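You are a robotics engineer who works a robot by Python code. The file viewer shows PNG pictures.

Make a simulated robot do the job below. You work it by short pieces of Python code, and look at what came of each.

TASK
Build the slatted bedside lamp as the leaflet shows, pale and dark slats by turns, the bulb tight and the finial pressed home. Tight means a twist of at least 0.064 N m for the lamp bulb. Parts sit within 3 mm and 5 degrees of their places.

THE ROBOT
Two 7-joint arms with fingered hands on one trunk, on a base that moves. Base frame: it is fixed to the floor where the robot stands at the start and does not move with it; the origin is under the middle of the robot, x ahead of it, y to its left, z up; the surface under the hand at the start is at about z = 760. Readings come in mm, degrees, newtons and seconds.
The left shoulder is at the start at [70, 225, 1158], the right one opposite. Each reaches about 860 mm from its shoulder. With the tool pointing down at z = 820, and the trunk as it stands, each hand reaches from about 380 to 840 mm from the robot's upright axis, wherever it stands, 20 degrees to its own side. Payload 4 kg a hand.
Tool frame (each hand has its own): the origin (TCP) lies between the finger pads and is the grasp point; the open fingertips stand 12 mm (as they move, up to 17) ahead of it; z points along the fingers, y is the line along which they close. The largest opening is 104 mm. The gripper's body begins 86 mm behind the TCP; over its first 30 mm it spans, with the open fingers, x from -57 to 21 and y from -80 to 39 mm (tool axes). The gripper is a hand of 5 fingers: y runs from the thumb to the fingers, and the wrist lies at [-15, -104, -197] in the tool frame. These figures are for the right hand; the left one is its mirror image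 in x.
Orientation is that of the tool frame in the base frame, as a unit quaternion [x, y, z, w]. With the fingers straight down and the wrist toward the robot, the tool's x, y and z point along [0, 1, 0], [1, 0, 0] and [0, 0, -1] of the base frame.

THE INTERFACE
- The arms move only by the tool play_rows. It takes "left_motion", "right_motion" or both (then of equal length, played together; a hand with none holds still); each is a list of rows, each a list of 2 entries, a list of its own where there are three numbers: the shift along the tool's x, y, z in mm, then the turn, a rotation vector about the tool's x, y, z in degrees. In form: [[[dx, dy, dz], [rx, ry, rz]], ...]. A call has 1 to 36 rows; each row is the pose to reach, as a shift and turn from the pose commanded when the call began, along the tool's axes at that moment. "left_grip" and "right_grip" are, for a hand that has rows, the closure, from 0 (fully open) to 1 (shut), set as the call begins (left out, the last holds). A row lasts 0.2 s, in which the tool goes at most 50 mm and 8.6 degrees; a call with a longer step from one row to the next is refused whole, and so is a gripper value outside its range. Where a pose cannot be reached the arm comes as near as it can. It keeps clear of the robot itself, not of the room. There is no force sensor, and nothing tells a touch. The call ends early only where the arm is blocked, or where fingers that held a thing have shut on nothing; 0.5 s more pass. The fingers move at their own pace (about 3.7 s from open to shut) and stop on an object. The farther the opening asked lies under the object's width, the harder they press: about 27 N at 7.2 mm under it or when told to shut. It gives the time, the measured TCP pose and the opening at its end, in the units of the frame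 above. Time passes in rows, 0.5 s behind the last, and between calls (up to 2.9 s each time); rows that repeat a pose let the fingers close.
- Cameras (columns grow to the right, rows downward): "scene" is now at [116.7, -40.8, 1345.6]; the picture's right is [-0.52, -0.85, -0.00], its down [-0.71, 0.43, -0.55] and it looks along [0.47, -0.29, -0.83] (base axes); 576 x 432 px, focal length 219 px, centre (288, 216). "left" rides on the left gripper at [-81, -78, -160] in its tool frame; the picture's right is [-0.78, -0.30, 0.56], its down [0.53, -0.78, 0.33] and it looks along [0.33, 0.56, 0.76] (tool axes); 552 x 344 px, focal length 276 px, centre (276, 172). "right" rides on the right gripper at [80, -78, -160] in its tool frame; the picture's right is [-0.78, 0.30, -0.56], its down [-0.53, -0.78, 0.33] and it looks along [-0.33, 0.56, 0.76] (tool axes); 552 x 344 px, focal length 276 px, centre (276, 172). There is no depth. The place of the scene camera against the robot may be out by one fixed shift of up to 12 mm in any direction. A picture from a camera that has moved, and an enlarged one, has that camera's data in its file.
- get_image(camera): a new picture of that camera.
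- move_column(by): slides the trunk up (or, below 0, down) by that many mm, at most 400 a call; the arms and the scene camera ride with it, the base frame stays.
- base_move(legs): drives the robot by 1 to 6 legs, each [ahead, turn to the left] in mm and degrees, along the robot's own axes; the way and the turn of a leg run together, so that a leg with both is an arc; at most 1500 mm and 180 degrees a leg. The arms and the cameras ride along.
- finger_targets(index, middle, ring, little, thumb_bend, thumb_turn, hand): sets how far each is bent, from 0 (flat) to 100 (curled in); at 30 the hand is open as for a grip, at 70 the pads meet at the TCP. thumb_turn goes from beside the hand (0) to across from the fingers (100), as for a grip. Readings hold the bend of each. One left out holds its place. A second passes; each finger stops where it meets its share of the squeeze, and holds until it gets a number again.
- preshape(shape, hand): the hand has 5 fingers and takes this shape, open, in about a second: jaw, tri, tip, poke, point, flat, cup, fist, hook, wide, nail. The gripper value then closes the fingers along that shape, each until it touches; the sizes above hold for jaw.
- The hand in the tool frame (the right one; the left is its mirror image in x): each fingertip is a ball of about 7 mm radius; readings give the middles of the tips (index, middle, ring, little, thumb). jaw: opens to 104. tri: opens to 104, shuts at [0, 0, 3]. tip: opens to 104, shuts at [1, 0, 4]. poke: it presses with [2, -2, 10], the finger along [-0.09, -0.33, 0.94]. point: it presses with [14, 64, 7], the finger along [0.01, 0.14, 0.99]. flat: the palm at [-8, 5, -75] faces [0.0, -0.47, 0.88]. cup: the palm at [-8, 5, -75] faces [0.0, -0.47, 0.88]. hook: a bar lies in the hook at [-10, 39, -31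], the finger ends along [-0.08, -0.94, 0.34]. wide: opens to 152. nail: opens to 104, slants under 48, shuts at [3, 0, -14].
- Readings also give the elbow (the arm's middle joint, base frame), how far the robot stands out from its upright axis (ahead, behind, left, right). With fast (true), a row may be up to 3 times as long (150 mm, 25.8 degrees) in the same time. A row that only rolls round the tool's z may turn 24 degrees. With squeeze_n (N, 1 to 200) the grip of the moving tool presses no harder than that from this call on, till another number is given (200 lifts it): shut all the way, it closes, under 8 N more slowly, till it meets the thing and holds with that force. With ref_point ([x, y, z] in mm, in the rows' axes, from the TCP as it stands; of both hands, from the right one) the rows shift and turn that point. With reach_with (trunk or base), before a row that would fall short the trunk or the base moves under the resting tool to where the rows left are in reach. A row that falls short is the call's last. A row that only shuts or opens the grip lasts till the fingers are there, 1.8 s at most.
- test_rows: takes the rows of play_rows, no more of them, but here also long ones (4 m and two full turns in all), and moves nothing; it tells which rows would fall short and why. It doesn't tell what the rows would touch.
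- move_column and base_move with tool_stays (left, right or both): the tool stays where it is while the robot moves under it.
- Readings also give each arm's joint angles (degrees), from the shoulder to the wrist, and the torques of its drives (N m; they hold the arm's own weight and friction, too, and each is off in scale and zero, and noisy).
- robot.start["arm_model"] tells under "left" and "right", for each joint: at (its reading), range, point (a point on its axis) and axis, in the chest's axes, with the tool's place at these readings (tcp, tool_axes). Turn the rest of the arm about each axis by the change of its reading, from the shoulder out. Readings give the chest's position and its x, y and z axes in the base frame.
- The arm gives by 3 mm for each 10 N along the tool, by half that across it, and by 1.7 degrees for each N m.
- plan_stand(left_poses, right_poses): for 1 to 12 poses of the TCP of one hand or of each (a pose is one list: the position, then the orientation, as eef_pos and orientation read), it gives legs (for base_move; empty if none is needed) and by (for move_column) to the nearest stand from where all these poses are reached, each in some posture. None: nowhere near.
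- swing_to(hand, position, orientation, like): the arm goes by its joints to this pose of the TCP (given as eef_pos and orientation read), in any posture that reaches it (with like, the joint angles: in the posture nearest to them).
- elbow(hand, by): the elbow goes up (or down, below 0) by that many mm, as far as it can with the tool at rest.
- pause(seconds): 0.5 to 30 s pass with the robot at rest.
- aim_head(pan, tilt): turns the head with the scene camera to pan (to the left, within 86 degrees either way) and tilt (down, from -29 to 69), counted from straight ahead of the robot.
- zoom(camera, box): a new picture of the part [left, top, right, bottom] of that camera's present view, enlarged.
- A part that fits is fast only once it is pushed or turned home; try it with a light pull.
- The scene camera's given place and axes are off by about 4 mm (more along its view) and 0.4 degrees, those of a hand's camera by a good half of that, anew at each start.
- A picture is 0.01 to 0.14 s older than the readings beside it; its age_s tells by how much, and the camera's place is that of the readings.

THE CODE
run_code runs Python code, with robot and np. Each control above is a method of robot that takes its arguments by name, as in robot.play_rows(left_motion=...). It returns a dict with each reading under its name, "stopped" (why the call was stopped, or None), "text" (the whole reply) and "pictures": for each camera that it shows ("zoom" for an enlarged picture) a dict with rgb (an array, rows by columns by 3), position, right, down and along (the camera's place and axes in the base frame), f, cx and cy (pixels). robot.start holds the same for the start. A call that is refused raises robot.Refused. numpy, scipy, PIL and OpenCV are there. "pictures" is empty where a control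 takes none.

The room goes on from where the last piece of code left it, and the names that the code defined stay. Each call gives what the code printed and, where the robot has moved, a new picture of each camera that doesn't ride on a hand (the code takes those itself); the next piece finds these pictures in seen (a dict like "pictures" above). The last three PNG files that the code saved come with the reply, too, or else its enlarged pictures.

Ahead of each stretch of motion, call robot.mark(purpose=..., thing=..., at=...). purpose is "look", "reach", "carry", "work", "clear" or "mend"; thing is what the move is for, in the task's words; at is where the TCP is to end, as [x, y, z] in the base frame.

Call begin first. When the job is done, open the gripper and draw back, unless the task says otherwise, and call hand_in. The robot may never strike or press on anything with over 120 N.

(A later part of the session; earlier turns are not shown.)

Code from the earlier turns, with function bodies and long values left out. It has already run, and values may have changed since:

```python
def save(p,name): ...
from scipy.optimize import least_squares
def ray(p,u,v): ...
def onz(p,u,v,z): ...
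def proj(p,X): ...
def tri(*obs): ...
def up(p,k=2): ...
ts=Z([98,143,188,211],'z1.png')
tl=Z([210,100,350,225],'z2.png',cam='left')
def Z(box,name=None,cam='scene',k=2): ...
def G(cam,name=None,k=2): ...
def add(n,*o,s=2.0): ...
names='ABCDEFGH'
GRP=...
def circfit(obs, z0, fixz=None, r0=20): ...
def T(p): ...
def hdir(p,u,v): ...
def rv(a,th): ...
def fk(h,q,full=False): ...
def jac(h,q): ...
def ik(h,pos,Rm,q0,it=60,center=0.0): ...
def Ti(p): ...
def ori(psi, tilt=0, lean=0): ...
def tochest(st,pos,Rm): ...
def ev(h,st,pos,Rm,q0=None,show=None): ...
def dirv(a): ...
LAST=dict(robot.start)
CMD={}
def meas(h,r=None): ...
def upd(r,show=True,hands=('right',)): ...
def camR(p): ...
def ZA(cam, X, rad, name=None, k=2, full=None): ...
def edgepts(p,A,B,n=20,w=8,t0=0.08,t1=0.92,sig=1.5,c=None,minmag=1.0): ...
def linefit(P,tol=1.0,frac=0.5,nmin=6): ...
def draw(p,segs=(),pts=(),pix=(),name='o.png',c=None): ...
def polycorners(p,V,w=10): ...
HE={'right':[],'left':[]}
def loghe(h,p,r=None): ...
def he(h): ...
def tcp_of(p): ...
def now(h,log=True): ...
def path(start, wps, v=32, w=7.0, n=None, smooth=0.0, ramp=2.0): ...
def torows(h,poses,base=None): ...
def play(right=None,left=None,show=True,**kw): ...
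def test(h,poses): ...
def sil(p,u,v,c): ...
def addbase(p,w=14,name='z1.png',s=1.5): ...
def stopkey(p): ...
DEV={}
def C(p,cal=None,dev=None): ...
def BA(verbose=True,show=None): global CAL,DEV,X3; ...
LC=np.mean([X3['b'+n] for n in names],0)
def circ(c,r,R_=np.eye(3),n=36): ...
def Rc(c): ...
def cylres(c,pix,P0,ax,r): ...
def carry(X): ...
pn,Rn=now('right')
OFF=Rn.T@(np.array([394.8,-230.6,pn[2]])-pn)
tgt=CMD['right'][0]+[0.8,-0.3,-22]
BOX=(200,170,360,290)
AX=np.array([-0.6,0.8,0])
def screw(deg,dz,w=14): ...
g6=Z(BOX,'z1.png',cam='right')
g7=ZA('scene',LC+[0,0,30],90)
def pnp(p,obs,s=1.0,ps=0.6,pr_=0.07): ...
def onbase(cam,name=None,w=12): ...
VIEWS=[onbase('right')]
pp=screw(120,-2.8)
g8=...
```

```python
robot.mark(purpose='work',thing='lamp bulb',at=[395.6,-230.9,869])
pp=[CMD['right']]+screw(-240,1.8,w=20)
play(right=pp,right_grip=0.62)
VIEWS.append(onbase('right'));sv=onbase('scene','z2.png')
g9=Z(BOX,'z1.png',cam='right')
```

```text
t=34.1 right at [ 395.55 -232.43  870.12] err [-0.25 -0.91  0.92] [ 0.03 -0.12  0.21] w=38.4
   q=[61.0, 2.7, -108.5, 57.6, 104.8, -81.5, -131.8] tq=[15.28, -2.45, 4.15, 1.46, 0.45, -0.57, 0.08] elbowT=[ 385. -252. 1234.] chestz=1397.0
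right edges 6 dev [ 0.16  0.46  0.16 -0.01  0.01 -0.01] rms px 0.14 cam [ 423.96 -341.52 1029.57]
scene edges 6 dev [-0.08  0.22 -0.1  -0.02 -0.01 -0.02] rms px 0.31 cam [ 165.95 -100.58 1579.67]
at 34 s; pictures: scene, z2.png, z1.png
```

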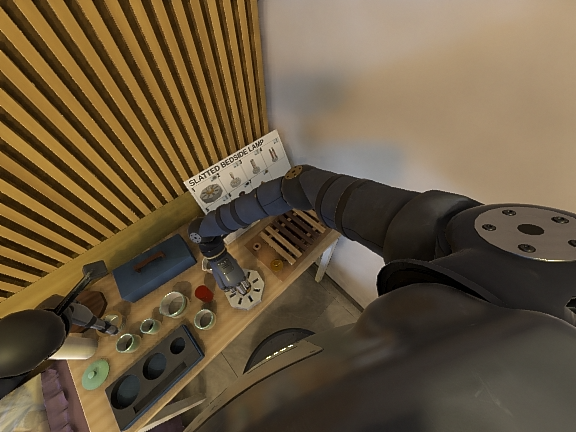

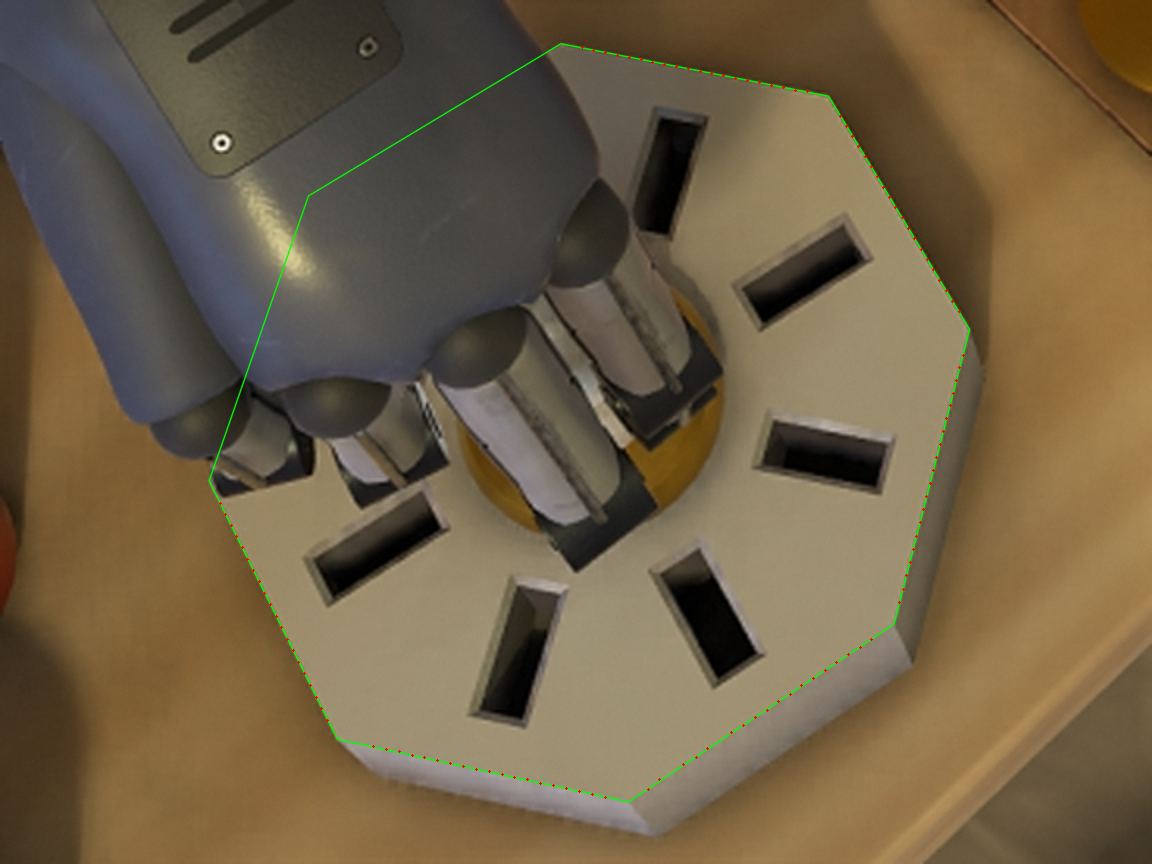

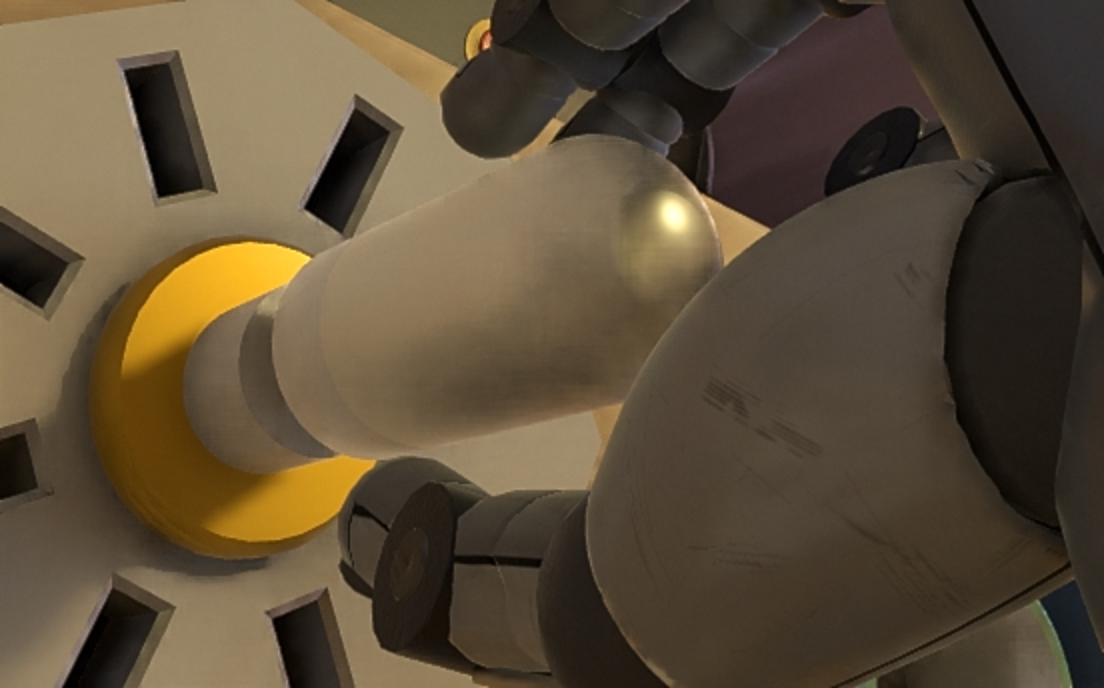

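```python
for p in VIEWS:
    for n,c in zip(names,p['co']):
        if c is not None: add('b'+n,(p,*c),s=0.7)
VIEWS=[]
BA(show=['sock','fin','s1nl','s1fl','trayNL','bDlow','c1'])
LC=np.mean([X3['b'+n] for n in names],0);print(LC)
def arcpts(p,c0,r,a0,a1,n=15,w=8,R_=np.eye(3)):
    out=[];c=C(p)
    for a in np.radians(np.linspace(a0,a1,n)):
        P=lambda b: np.asarray(c0)+R_@[r*np.cos(b),r*np.sin(b),0]
        t=(P(a+.01)-P(a-.01));e=edgepts(p,P(a)-t,P(a)+t,n=1,t0=.5,t1=.5,w=w,c=c)
        if len(e): out.append(e[0])
    return np.array(out)
def arcz(p,z0,r,w=8):
    c=C(p);az=np.degrees(np.arctan2(*(c['position']-LC)[1::-1]))
    E=arcpts(p,[LC[0],LC[1],z0],r,az-35,az+35,w=w)
    so=least_squares(lambda z:[np.linalg.norm(onz(c,u,v,z[0])[:2]-LC[:2])-r for u,v in E],[z0],loss='soft_l1',f_scale=.1)
    return round(float(so.x[0]),2),len(E),round(float(np.std(so.fun)),2)
for g in (g6,g8,g9): print(arcz(g,836,15.4),arcz(g,819,13.3))
play(right=[CMD['right']]+screw(240,-2.2,w=16),right_grip=1.0,squeeze_n=5)
print(LAST['right_fingertips'])
VIEWS.append(onbase('right'));g10=Z(BOX,'z1.png',cam='right');print(arcz(g10,834,15.4),arcz(g10,819,13.3))
```

```text
cost 25.236810133885967
scene [-2.23  1.41  7.33 -0.42 -0.2   0.2 ] [1.56 1.75 1.66 0.12 0.12 0.11]
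right [-0.7  -0.47 -0.8   0.09  0.01 -0.02] [0.9  0.68 1.08 0.09 0.09 0.1 ]
left [-0.09  1.27 -0.35 -0.25 -0.01 -0.08] [1.34 1.48 1.29 0.18 0.15 0.16]
left [ 502.2  -82.1 1229.9] [-0.01  0.17 -0.05 -0.03 -0.   -0.01]
right [ 229.7 -359.3 1171.8] [-0.    0.15  0.2  -0.04 -0.    0.01]
right [ 286.3 -201.1 1029.7] [-0.11  0.   -0.29  0.01 -0.03 -0.02]
right [ 325.2 -423.6  982.7] [-0.5   0.09 -0.11 -0.01 -0.03 -0.02]
right [ 328.2 -424.6 1038.4] [ 0.23  0.35 -0.38 -0.01  0.03  0.  ]
right [ 423.1 -340.7 1052.3] [ 0.28 -0.21  0.15  0.01  0.03  0.03]
right [ 423.4 -340.9 1029.5] [ 0.42  0.27  0.31 -0.01  0.03 -0.  ]
right [ 473.8 -150.3 1028.6] [-0.44 -0.86 -0.01  0.07 -0.03 -0.  ]
scene [ 116.7  -40.8 1345.6] [-0.03 -0.33  0.06  0.04 -0.    0.03]
scene [ 161.5 -100.  1585.6] [-0.04  0.17  0.03 -0.02 -0.01 -0.01]
scene [ 162.2  -99.8 1585.6] [ 0.05  0.16 -0.04 -0.03  0.   -0.01]
sock [ 394.81 -231.    819.84] [0.37 0.38 1.57]
fin [ 330.03 -358.64  793.06] [0.46 0.46 1.81]
s1nl [ 274.51 -380.94  780.97] [0.6  0.56 1.74]
s1fl [ 453.21 -443.34  781.01] [0.71 0.64 1.75]
trayNL [ 283.66 -310.68  761.25] [0.45 0.47 1.78]
bDlow [ 336.21 -272.34  758.63] [0.42 0.56 1.77]
c1 [922.39 109.78 775.21] [3.88 1.84 2.75]
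[ 394.88 -231.02  791.62]
(836.36, 14, 0.21) (820.15, 14, 0.12)
(835.39, 15, 0.05) (820.33, 15, 0.05)
(835.64, 15, 0.05) (820.51, 15, 0.05)
t=39.0 right at [ 395.83 -231.28  868.24] err [-0.17 -1.49  1.24] [ 0.03 -0.17 -0.13] w=24.0
   q=[9.3, -2.7, -55.7, 84.5, -29.3, -104.0, 106.0] tq=[6.84, -6.34, 0.44, 5.63, -0.4, -0.21, -0.02] elbowT=[ 174. -183. 1077.] chestz=1397.0
[[9.1, 19.2, 3.6], [-9.5, 19.0, 4.5], [-24.3, -5.3, -62.7], [-36.3, -6.5, -67.7], [-0.5, -19.2, 3.5]]
right edges 6 dev [ 0.    1.01 -0.11 -0.02 -0.01 -0.03] rms px 0.18 cam [ 476.16 -152.17 1028.03]
(833.64, 15, 0.05) (820.45, 15, 0.07)
at 39 s; pictures: scene, z1.png
```

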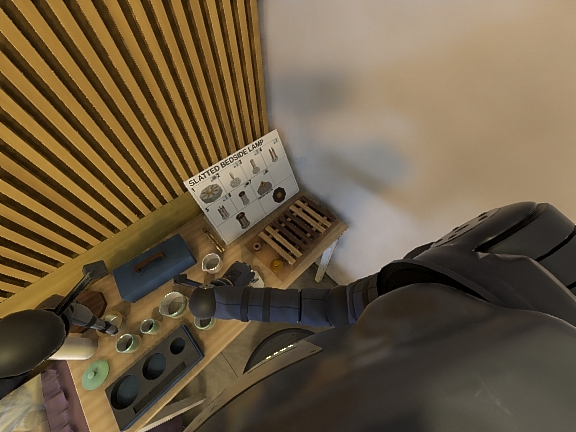

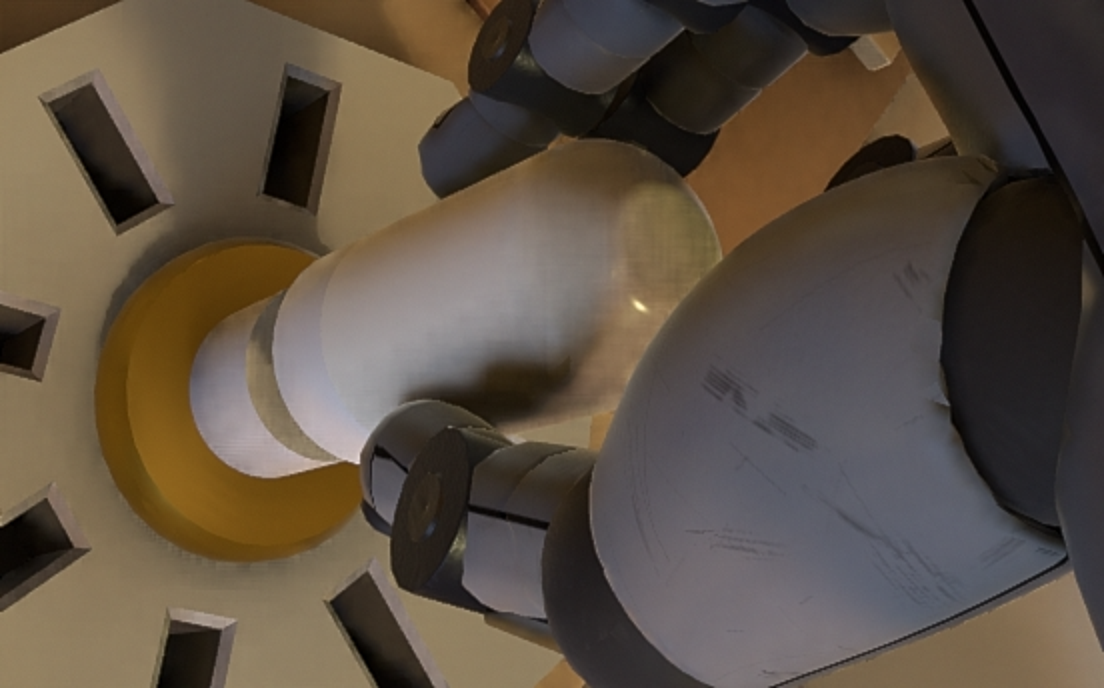

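```python
def gap(zg,name='z1.png'):
    VIEWS.append(onbase('right'));g=Z(BOX,name,cam='right');a,b=arcz(g,zg,15.4,w=7),arcz(g,820.3,13.3,w=5);print('gap',round(a[0]-b[0],2),a,b);return g
play(right=[CMD['right']]+screw(-240,0.3,w=20),right_grip=0.62)
play(right=[CMD['right']]+screw(240,-1.9,w=16),right_grip=1.0,squeeze_n=5)
print(LAST['right_fingertips'])
g11=gap(832.5)
```

```text
t=43.7 right at [ 394.29 -232.66  868.9 ] err [-1.51 -1.14  1.6 ] [ 0.15 -0.04  0.28] w=39.9
   q=[60.7, 2.4, -108.7, 57.0, 104.8, -81.5, -132.1] tq=[15.39, -2.65, 4.24, 1.14, 0.44, -0.47, 0.06] elbowT=[ 382. -253. 1231.] chestz=1397.1
t=48.7 right at [ 395.85 -230.87  866.42] err [-0.16 -1.08  1.02] [-0.09 -0.26  0.13] w=23.5
   q=[9.8, -2.4, -56.7, 84.1, -28.6, -103.9, 106.8] tq=[6.71, -6.36, 0.12, 5.96, -0.2, -0.29, -0.06] elbowT=[ 176. -182. 1078.] chestz=1397.3
[[9.4, 17.5, 4.3], [-8.2, 19.1, 4.2], [-25.3, -4.7, -64.4], [-37.0, -6.7, -68.7], [0.1, -20.7, 3.6]]
right edges 6 dev [-0.42  0.18 -0.19  0.   -0.01  0.  ] rms px 0.16 cam [ 476.45 -151.54 1026.24]
gap 11.38 (831.91, 15, 0.06) (820.53, 15, 0.05)
at 49 s; pictures: scene, z1.png
```

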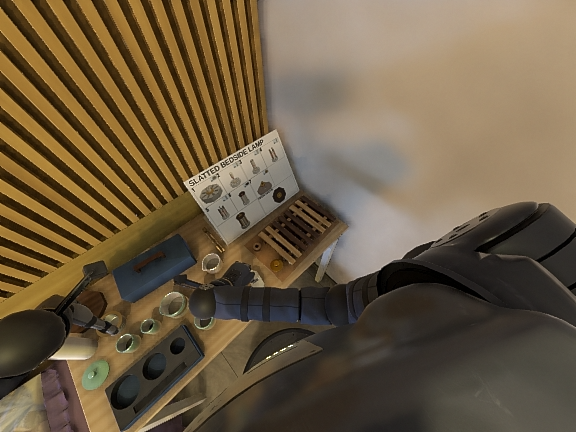

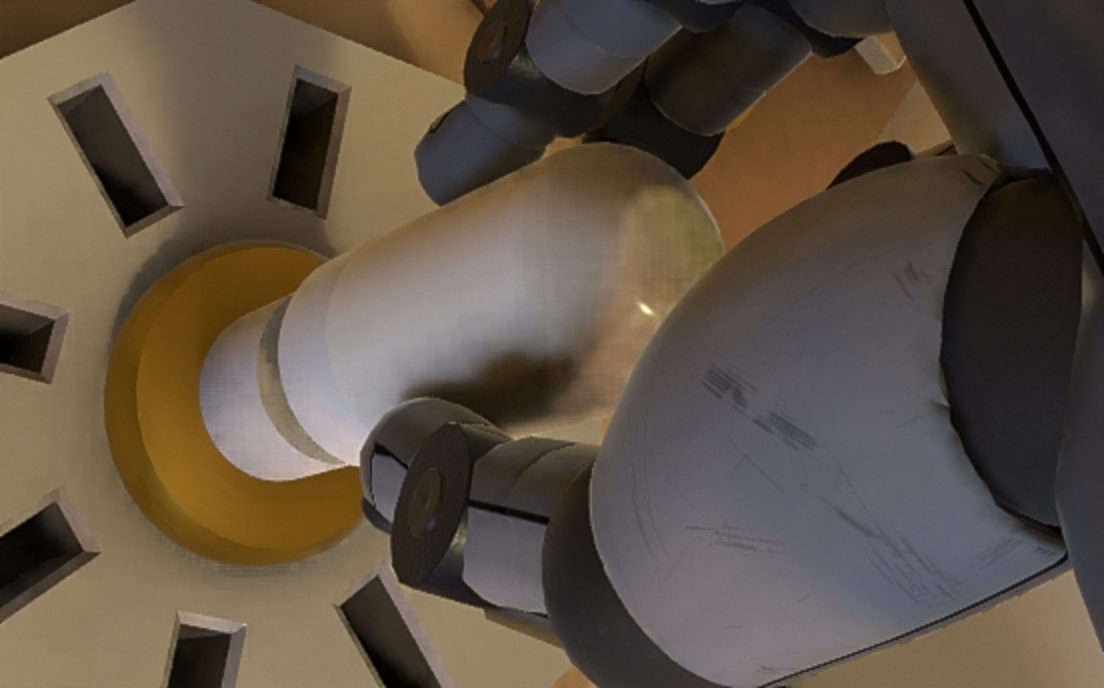

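```python
for i in range(3):
    r=robot.get_image(camera='right');print({k:v for k,v in r.items() if k!='pictures' and ('torque' in k or k=='t')})
play(right=[CMD['right']]+screw(-210,0.0,w=20),right_grip=0.62)
play(right=[CMD['right']]+screw(90,-0.6,w=12),right_grip=1.0,squeeze_n=5)
print(LAST['right_fingertips'])
g12=gap(831.5)
```

```text
{}
{}
{}
t=53.2 right at [ 393.86 -232.75  865.89] err [-1.43 -1.16  0.49] [ 0.01 -0.08  0.11] w=38.4
   q=[59.8, 11.8, -106.0, 65.1, 110.2, -66.5, -110.9] tq=[14.95, -1.61, 5.05, 1.67, 0.64, -0.34, 0.07] elbowT=[ 367. -309. 1227.] chestz=1397.3
t=56.5 right at [ 394.69 -229.83  865.61] err [0.28 0.65 0.81] [ 0.01 -0.24  0.03] w=21.3
   q=[42.6, 33.1, -93.5, 98.0, 32.7, -33.1, 17.5] tq=[10.85, 1.83, 4.37, 4.22, 0.1, 0.21, -0.03] elbowT=[ 259. -399. 1185.] chestz=1397.2
[[9.3, 16.9, 4.0], [-8.8, 18.1, 4.5], [-25.1, -5.6, -63.3], [-37.1, -6.1, -69.2], [0.6, -21.0, 2.9]]
right edges 6 dev [-0.17  0.72  0.17 -0.   -0.01 -0.03] rms px 0.26 cam [ 285.13 -199.26 1024.41]
gap 10.77 (831.06, 14, 0.05) (820.29, 14, 0.05)
at 56 s; pictures: scene, z1.png
```

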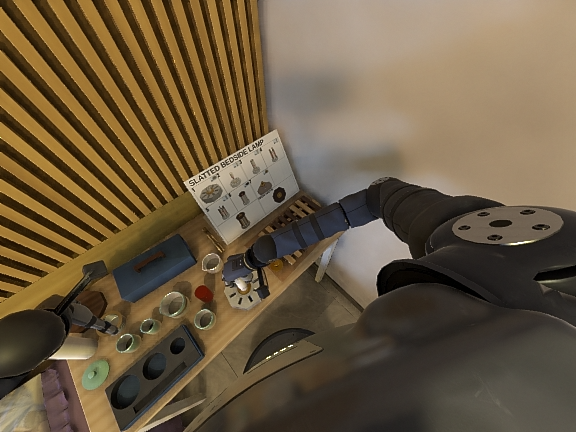

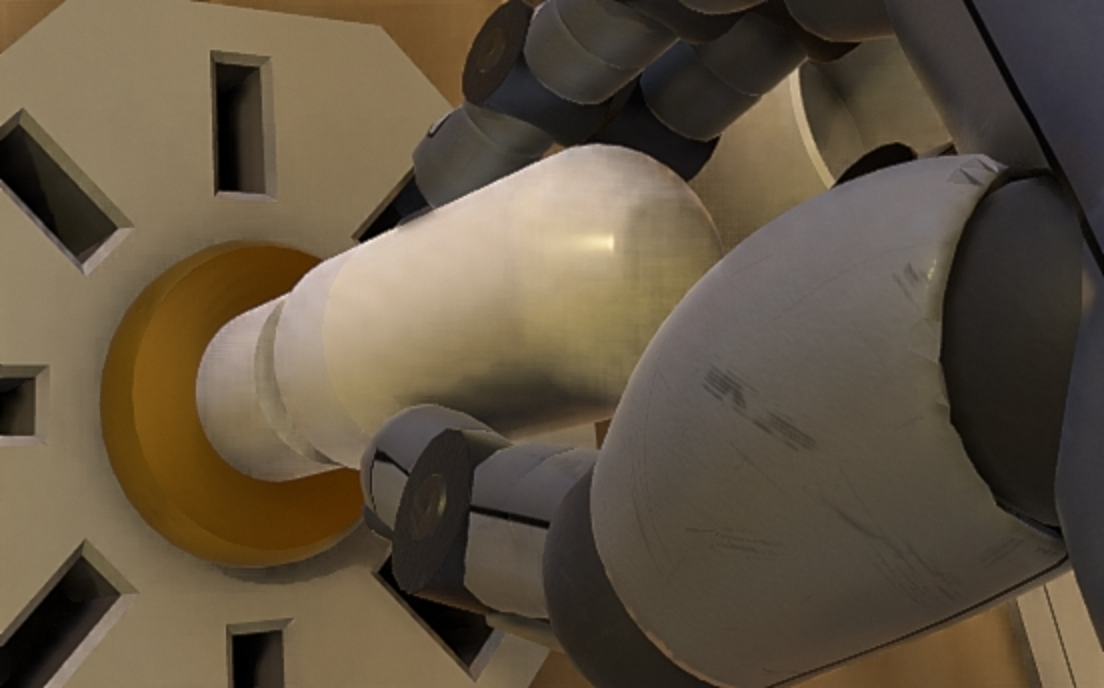

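```python
play(right=screw(120,-0.8,w=12))
print(LAST['right_fingertips'])
g13=gap(830.5)
```

```text
t=59.4 right at [ 396.05 -230.92  864.08] err [ 0.04 -1.12  0.08] [ 0.02 -0.13  0.07] w=21.3
   q=[9.8, -2.3, -56.6, 84.0, -28.3, -103.8, 106.8] tq=[6.19, -6.34, -0.05, 6.52, -0.37, -0.35, -0.08] elbowT=[ 176. -184. 1071.] chestz=1396.9
[[8.7, 18.2, 5.7], [-8.5, 18.1, 5.0], [-25.1, -5.6, -63.3], [-37.1, -6.1, -69.2], [0.6, -21.0, 2.9]]
right edges 6 dev [ 0.88  0.32 -0.33 -0.01  0.02 -0.03] rms px 0.17 cam [ 476.22 -152.24 1024.62]
gap 9.77 (830.22, 15, 0.04) (820.45, 15, 0.04)
at 59 s; pictures: scene, z1.png
```

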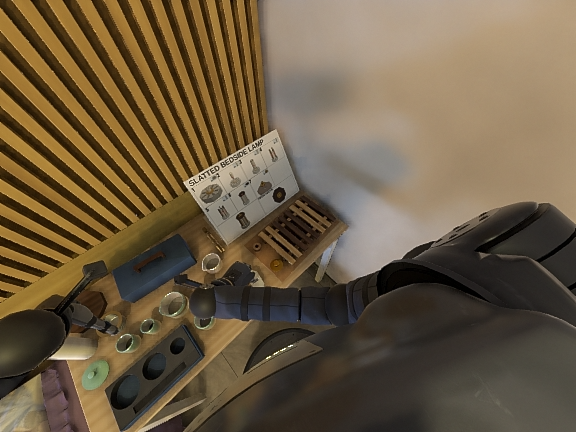

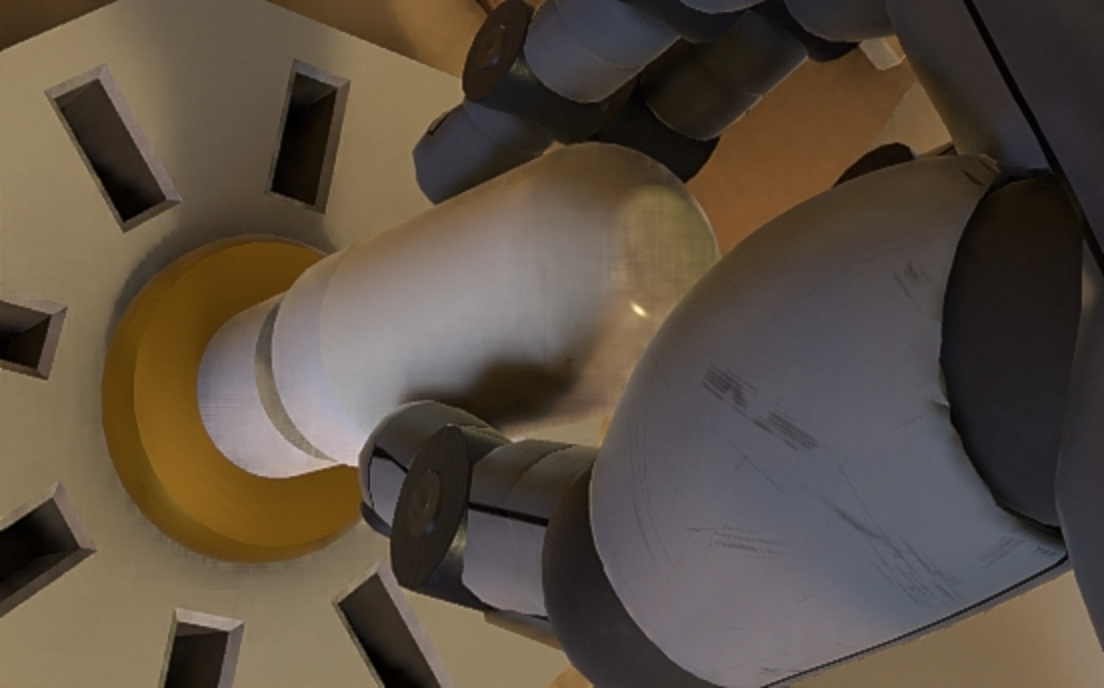

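```python
play(right=[CMD['right']]+screw(-240,0.0,w=20),right_grip=0.62)
play(right=[CMD['right']]+screw(240,-1.7,w=16),right_grip=1.0,squeeze_n=5)
print(LAST['right_fingertips'])
g14=gap(829.5)
```

```text
t=64.2 right at [ 396.68 -232.7   863.9 ] err [ 0.88 -1.18 -0.1 ] [-0.04 -0.21  0.29] w=39.7
   q=[61.0, 1.8, -110.2, 56.1, 106.0, -80.5, -132.7] tq=[15.2, -1.6, 4.43, 1.16, 0.61, -0.65, 0.01] elbowT=[ 387. -249. 1232.] chestz=1396.8
t=69.0 right at [ 395.78 -229.27  864.07] err [-0.23  0.53  1.77] [-0.22 -0.11  0.2 ] w=22.3
   q=[9.9, -2.3, -56.9, 83.5, -28.3, -103.4, 107.2] tq=[5.36, -4.36, 0.29, 4.82, -0.21, -1.19, -0.01] elbowT=[ 175. -184. 1076.] chestz=1398.5
[[8.3, 18.0, 4.1], [-8.1, 19.7, 3.2], [-24.9, -5.0, -64.0], [-36.6, -5.6, -68.0], [0.5, -18.5, 2.4]]
right edges 6 dev [-0.46 -0.05  0.67  0.01 -0.03 -0.02] rms px 0.19 cam [ 476.72 -150.19 1022.93]
gap 8.49 (828.8, 15, 0.04) (820.31, 15, 0.04)
at 69 s; pictures: scene, z1.png
```

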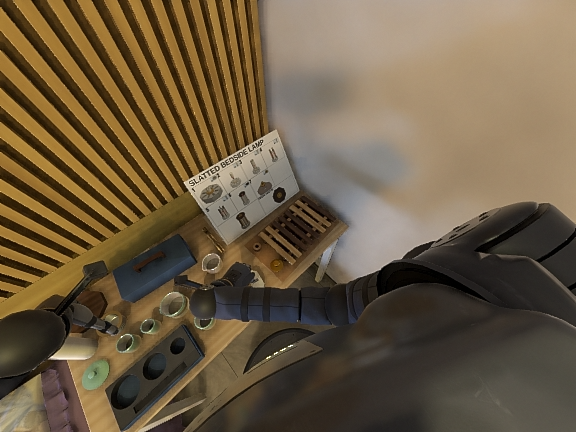

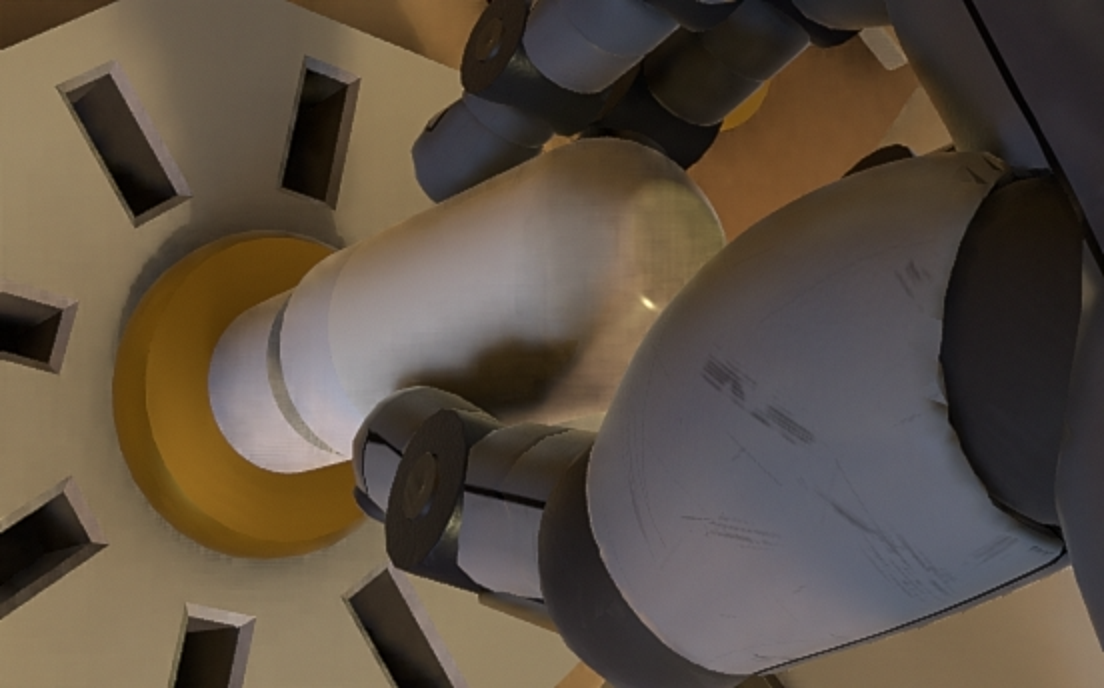

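```python
TQ0=np.mean([[6.84,-6.34,0.44,5.63,-0.4,-0.21,-0.02],[6.71,-6.36,0.12,5.96,-0.2,-0.29,-0.06],[6.19,-6.34,-0.05,6.52,-0.37,-0.35,-0.08]],0)
def wrench(h,tq0,tq=None):
    q=LAST[h+'_joint angles'];J,p,Rt,P=jac(h,q);J=J.copy();J[:3]/=1000
    A=np.hstack([J[:3].T@Rt,(J[3:].T@Rt)[:,2:3]]);sg=np.array([.5,.5,.3,.4,.08,.08,.03])
    d=np.array(tq if tq is not None else LAST[h+'_joint torques'])-tq0
    x=np.linalg.lstsq(A/sg[:,None],d/sg,rcond=None)[0];sd=np.sqrt(np.diag(np.linalg.inv((A/sg[:,None]).T@(A/sg[:,None]))))
    return np.round(x,3).tolist(),np.round(sd,3).tolist()
print(wrench('right',TQ0))
pp=screw(16,0.8,w=6)
if test('right',pp):
    play(right=[CMD['right']]+pp,right_grip=1.0,squeeze_n=11)
    print(LAST['right_fingertips'],wrench('right',TQ0))
    g15=gap(828.8)
```

```text
([-3.459, 1.175, 0.884, 0.196], [0.349, 0.472, 0.856, 0.038])
5 rows: every row is in reach
t=70.6 right at [ 396.17 -231.81  863.16] err [-0.04 -1.82  0.06] [ 0.11 -0.    0.24] w=22.9
   q=[15.5, -4.5, -58.7, 77.3, -19.3, -111.6, 123.2] tq=[7.53, -7.42, 0.4, 5.66, -0.33, -0.87, 0.15] elbowT=[ 210. -176. 1086.] chestz=1397.3
[[8.3, 15.9, 3.3], [-8.1, 19.7, 3.2], [-24.9, -5.2, -65.4], [-36.4, -4.8, -70.3], [-1.0, -17.9, 2.2]] ([-1.608, -0.233, -3.021, 0.299], [0.341, 0.451, 0.812, 0.039])
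right edges 4 dev [-0.42  0.19 -1.39  0.31 -0.81 -1.63] rms px 1.32 cam [ 496.75 -177.9  1023.74]
gap 8.44 (829.69, 15, 0.43) (821.25, 15, 0.12)
at 71 s; pictures: scene, z1.png
```

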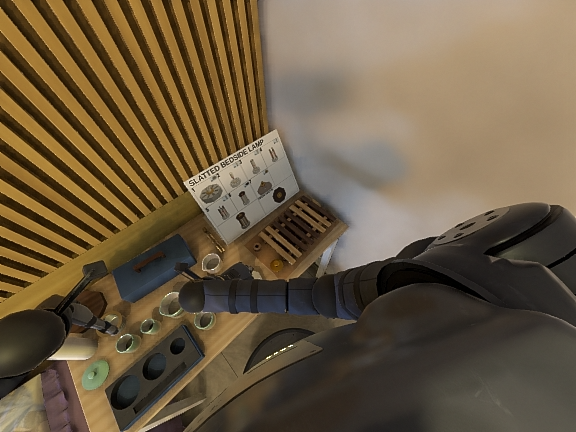

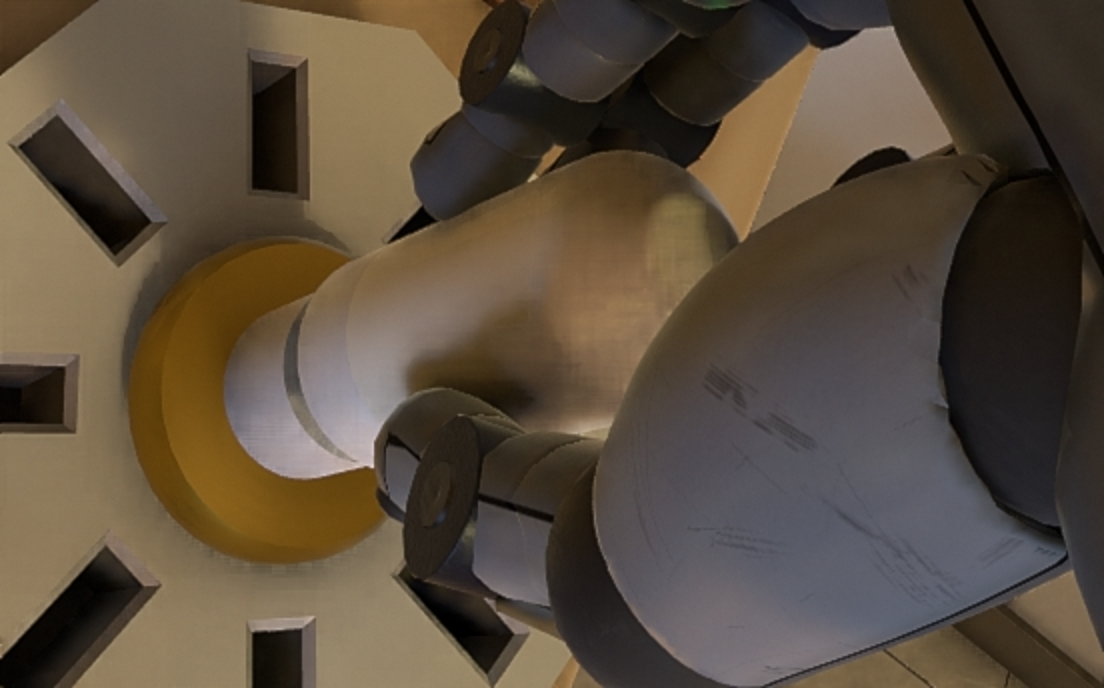

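```python
for p in VIEWS[:-2]:
    for n,c in zip(names,p['co']):
        if c is not None: add('b'+n,(p,*c),s=0.7)
VIEWS=[]
BA(verbose=False,show=['sock','fin','s1nl','s1nr','s1fl','s1fr','trayNL','bDlow','c1'])
tb=circfit([(ts,[(82,285),(275,159),(360,210),(170,340),(300,299),(150,193),(105,326)]),(tl,[(237,470),(290,529),(381,425),(345,503),(255,514)])],920);print(tb)
print(circfit([(ts,[(560,765),(714,655),(660,732),(510,748)]),(tl,[(565,637),(637,555),(612,613)])],756,fixz=758.5))
TUBE=np.array([767,133.8,0])
robot.mark(purpose='clear',thing='lamp bulb',at=[396,-231,925])
p0,R0=CMD['right']
play(right=[CMD['right']]+path(CMD['right'],[(p0+[0,0,58],R0)],n=4),right_grip=0.55)
S0=(X3['s1nl']+X3['s1nr'])/2
pr_=path(CMD['right'],[(p0+[-45,-70,62],ori(-108,16)),(S0+[5,-2,62],ori(-109.6,42))],smooth=2)
pl_=path(CMD['left'],[(TUBE+[-15,-14,975],ori(0)),(TUBE+[0,-4,945],ori(0))],smooth=2,n=len(pr_))
if test('right',pr_) and test('left',pl_):
    robot.mark(purpose='reach',thing='lamp tube',at=[767,130,892])
    play(right=pr_,left=pl_)
    t1=ZA('left',TUBE+[0,0,860],110,'z1.png');t2=ZA('scene',TUBE+[0,0,860],120,'z2.png');pr=G('right','r.png')
```

```text
cost 29.72854188499857
scene [-2.5   1.11  7.06 -0.44 -0.17  0.24] [1.54 1.72 1.63 0.12 0.12 0.11]
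right [-0.7  -0.18 -0.87  0.09  0.01  0.01] [0.89 0.64 1.08 0.09 0.09 0.1 ]
left [-0.07  1.14 -0.33 -0.22 -0.01 -0.07] [1.33 1.44 1.29 0.17 0.15 0.16]
sock [ 394.95 -231.1   819.73] [0.3  0.31 1.54]
fin [ 330.03 -358.77  792.9 ] [0.44 0.43 1.78]
s1nl [ 274.45 -381.05  780.84] [0.59 0.54 1.71]
s1nr [ 267.62 -400.77  780.77] [0.61 0.57 1.71]
s1fl [ 453.2  -443.59  780.87] [0.68 0.59 1.72]
s1fr [ 445.89 -464.    780.84] [0.78 0.76 1.72]
trayNL [ 283.67 -310.74  761.1 ] [0.43 0.44 1.74]
bDlow [ 336.27 -272.42  758.47] [0.39 0.53 1.74]
c1 [922.95 109.48 775.13] [3.81 1.72 2.74]
(array([766.46, 133.24,  28.56, 911.64]), np.float64(0.7442360707760294))
(array([767.27, 134.35,  28.03, 756.  ]), np.float64(0.7416901382779884))
t=73.4 right at [ 397.35 -230.07  921.43] err [ 1.15 -0.08  0.33] [-0.01 -0.17  0.32] w=47.2
   q=[50.5, 3.1, -98.2, 87.3, 38.2, -115.0, 160.0] tq=[11.57, -3.2, 4.86, 3.49, -0.19, -0.84, -0.01] elbowT=[ 350. -251. 1185.] chestz=1398.8
10 rows: every row is in reach
10 rows: every row is in reach
t=75.9 right at [ 276.72 -394.27  843.19] err [ 0.68 -1.36  0.39] [ 0.13  0.12 -0.01] w=47.3
   q=[6.5, 36.8, -73.2, 98.8, -34.3, -84.7, 172.3] tq=[5.16, 3.49, 2.03, 4.55, -0.87, -0.56, 0.02] elbowT=[ 104. -385. 1123.] chestz=1398.6
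t=75.9 left at [766.16 132.37 943.12] err [-0.84  2.57 -1.88] [0.09 0.22 0.24] w=103.4
   q=[32.3, 72.9, -66.5, 94.4, 26.3, -47.6, 85.6] tq=[8.09, 15.35, 3.48, 3.14, -0.91, 0.38, 0.13] elbowT=[ 325.  530. 1304.] chestz=1398.6
at 76 s; pictures: scene, z1.png, z2.png, r.png
```

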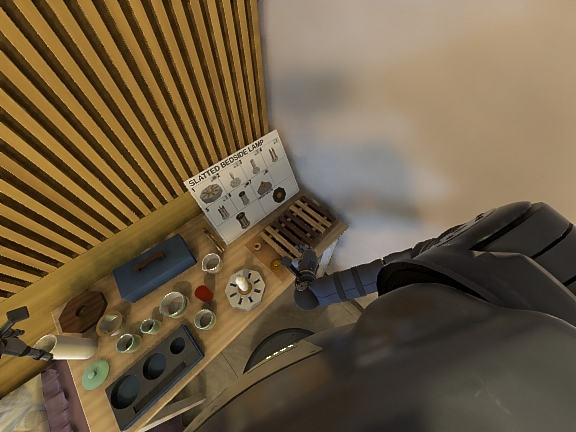

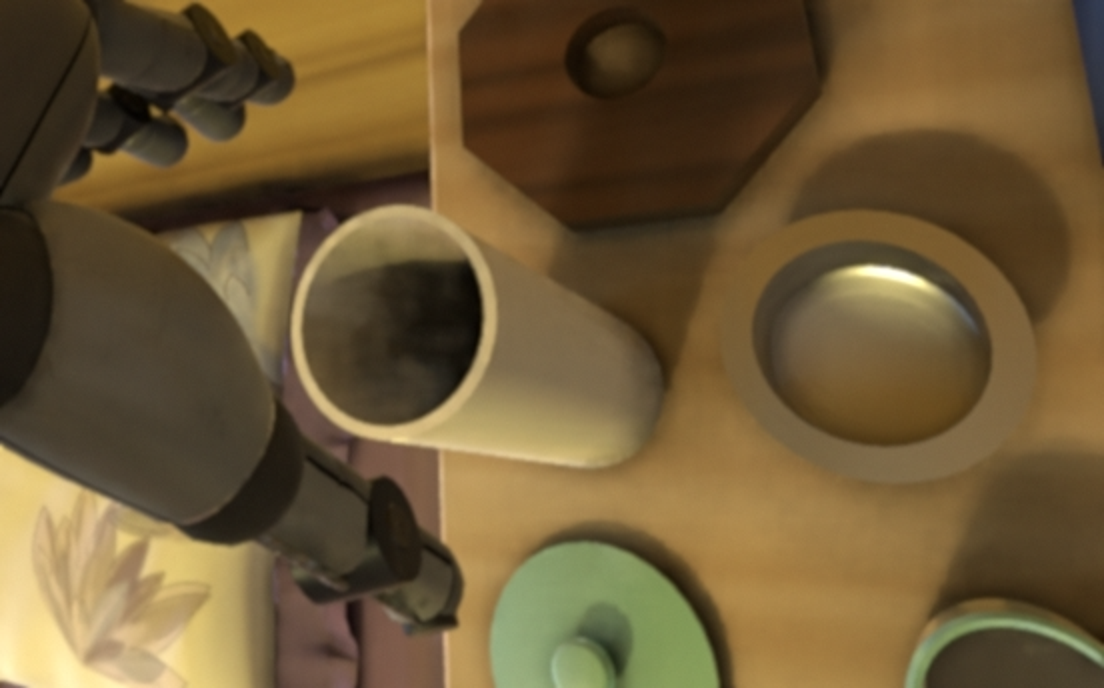

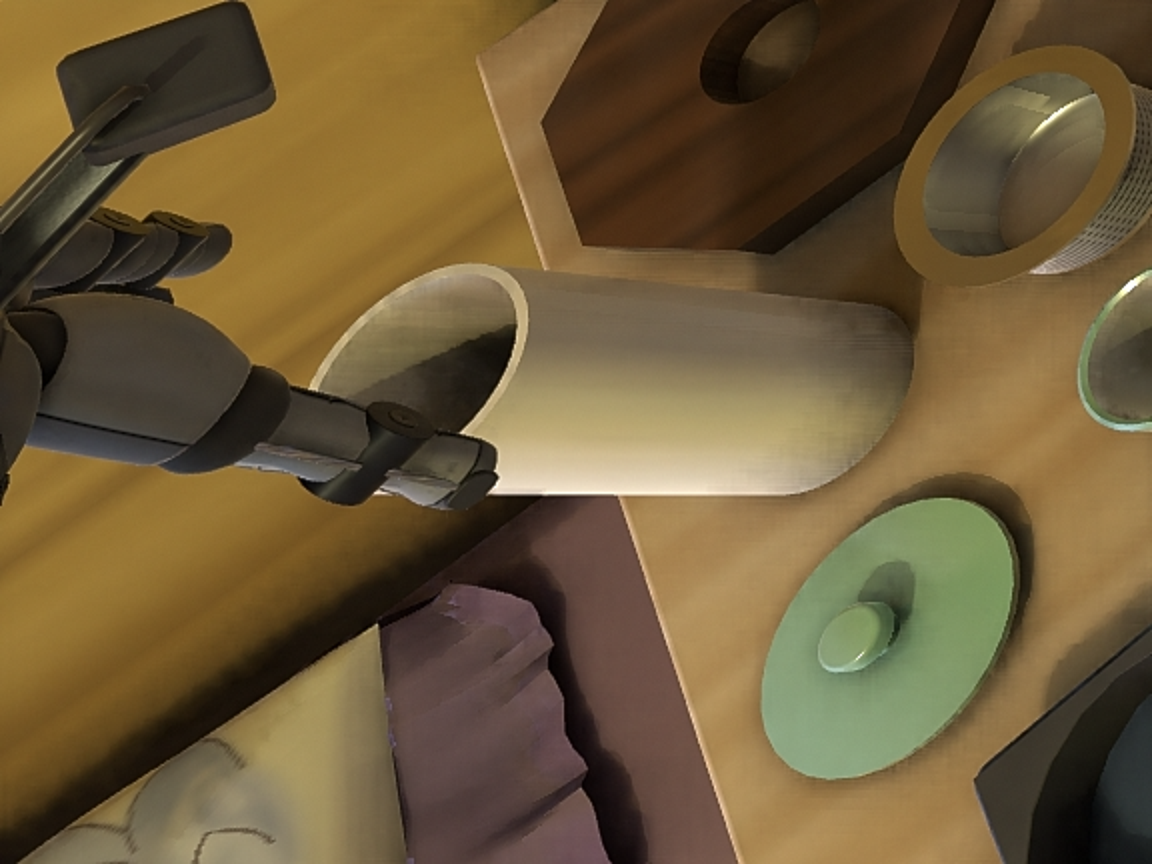

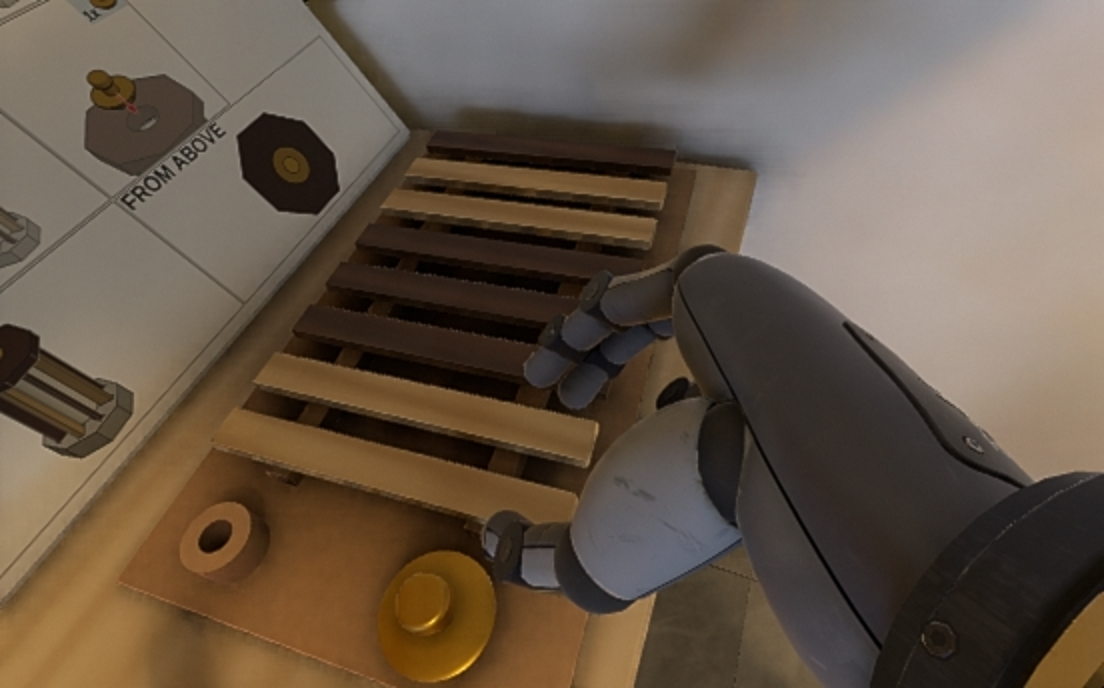

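```python
add('tabFL',(t2,477,57));add('c1',(t2,541,123));add('c5',(t2,741,251),s=4);add('c5low',(t2,773,254),(t1,572,232),s=3)
add('c6',(t2,582,246),(t1,464,147),s=2.5);GRP['cap'].append('c6')
c1z=ZA('left',[872,59,770],100,'z1.png');c2z=ZA('scene',[872,59,770],95,'z2.png')
Vb=np.array([X3['b'+n] for n in names]);LC=Vb.mean(0)
APO=np.mean(np.linalg.norm(Vb[:,:2]-LC[:2],axis=1))*np.cos(np.pi/8)
ANG=np.mean([(np.degrees(np.arctan2(v[1]-LC[1],v[0]-LC[0]))-22.5+45*i+180)%360-180 for i,v in enumerate(Vb)])
print(LC,APO,ANG)
def octa(c,apo,ang): return [np.asarray(c)+dirv(ang+22.5-45*i)*apo/np.cos(np.pi/8) for i in range(8)]
def lineres(c,A,B,Q):
    a,b=proj(c,A),proj(c,B);d=(b-a)/np.linalg.norm(b-a);return (Q-a)@[-d[1],d[0]]
def fitbase(ps,w=20):
    global LC,ANG
    for it in range(2):
        V=octa(LC,APO,ANG);E=[(C(p),polycorners(p,V,w=w if it==0 else 7)[1]) for p in ps]
        def res(x):
            V=octa([x[0],x[1],LC[2]],APO,x[2])
            return np.concatenate([lineres(c,V[i],V[(i+1)%8],L[2]) for c,Ls in E for i,L in enumerate(Ls) if L is not None])
        so=least_squares(res,[LC[0],LC[1],ANG],loss='cauchy');LC=np.array([so.x[0],so.x[1],LC[2]]);ANG=so.x[2]
    print('base',LC,round(ANG,2),'rms',round(float(np.sqrt(np.mean(so.fun**2))),2),[sum(L is not None for L in Ls) for c,Ls in E])
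b5=ZA('scene',LC,90);fitbase([b5],w=24)
V=octa(LC,APO,ANG);_=draw(b5,[(V[i],V[(i+1)%8]) for i in range(8)],name='z3.png')
```

```text
[ 395.01 -231.11  791.49] 66.14637256582587 -32.54588817023981
base [ 392.   -231.97  791.49] -35.49 rms 0.28 [8]
at 76 s; pictures: z1.png, z2.png, z3.png
```

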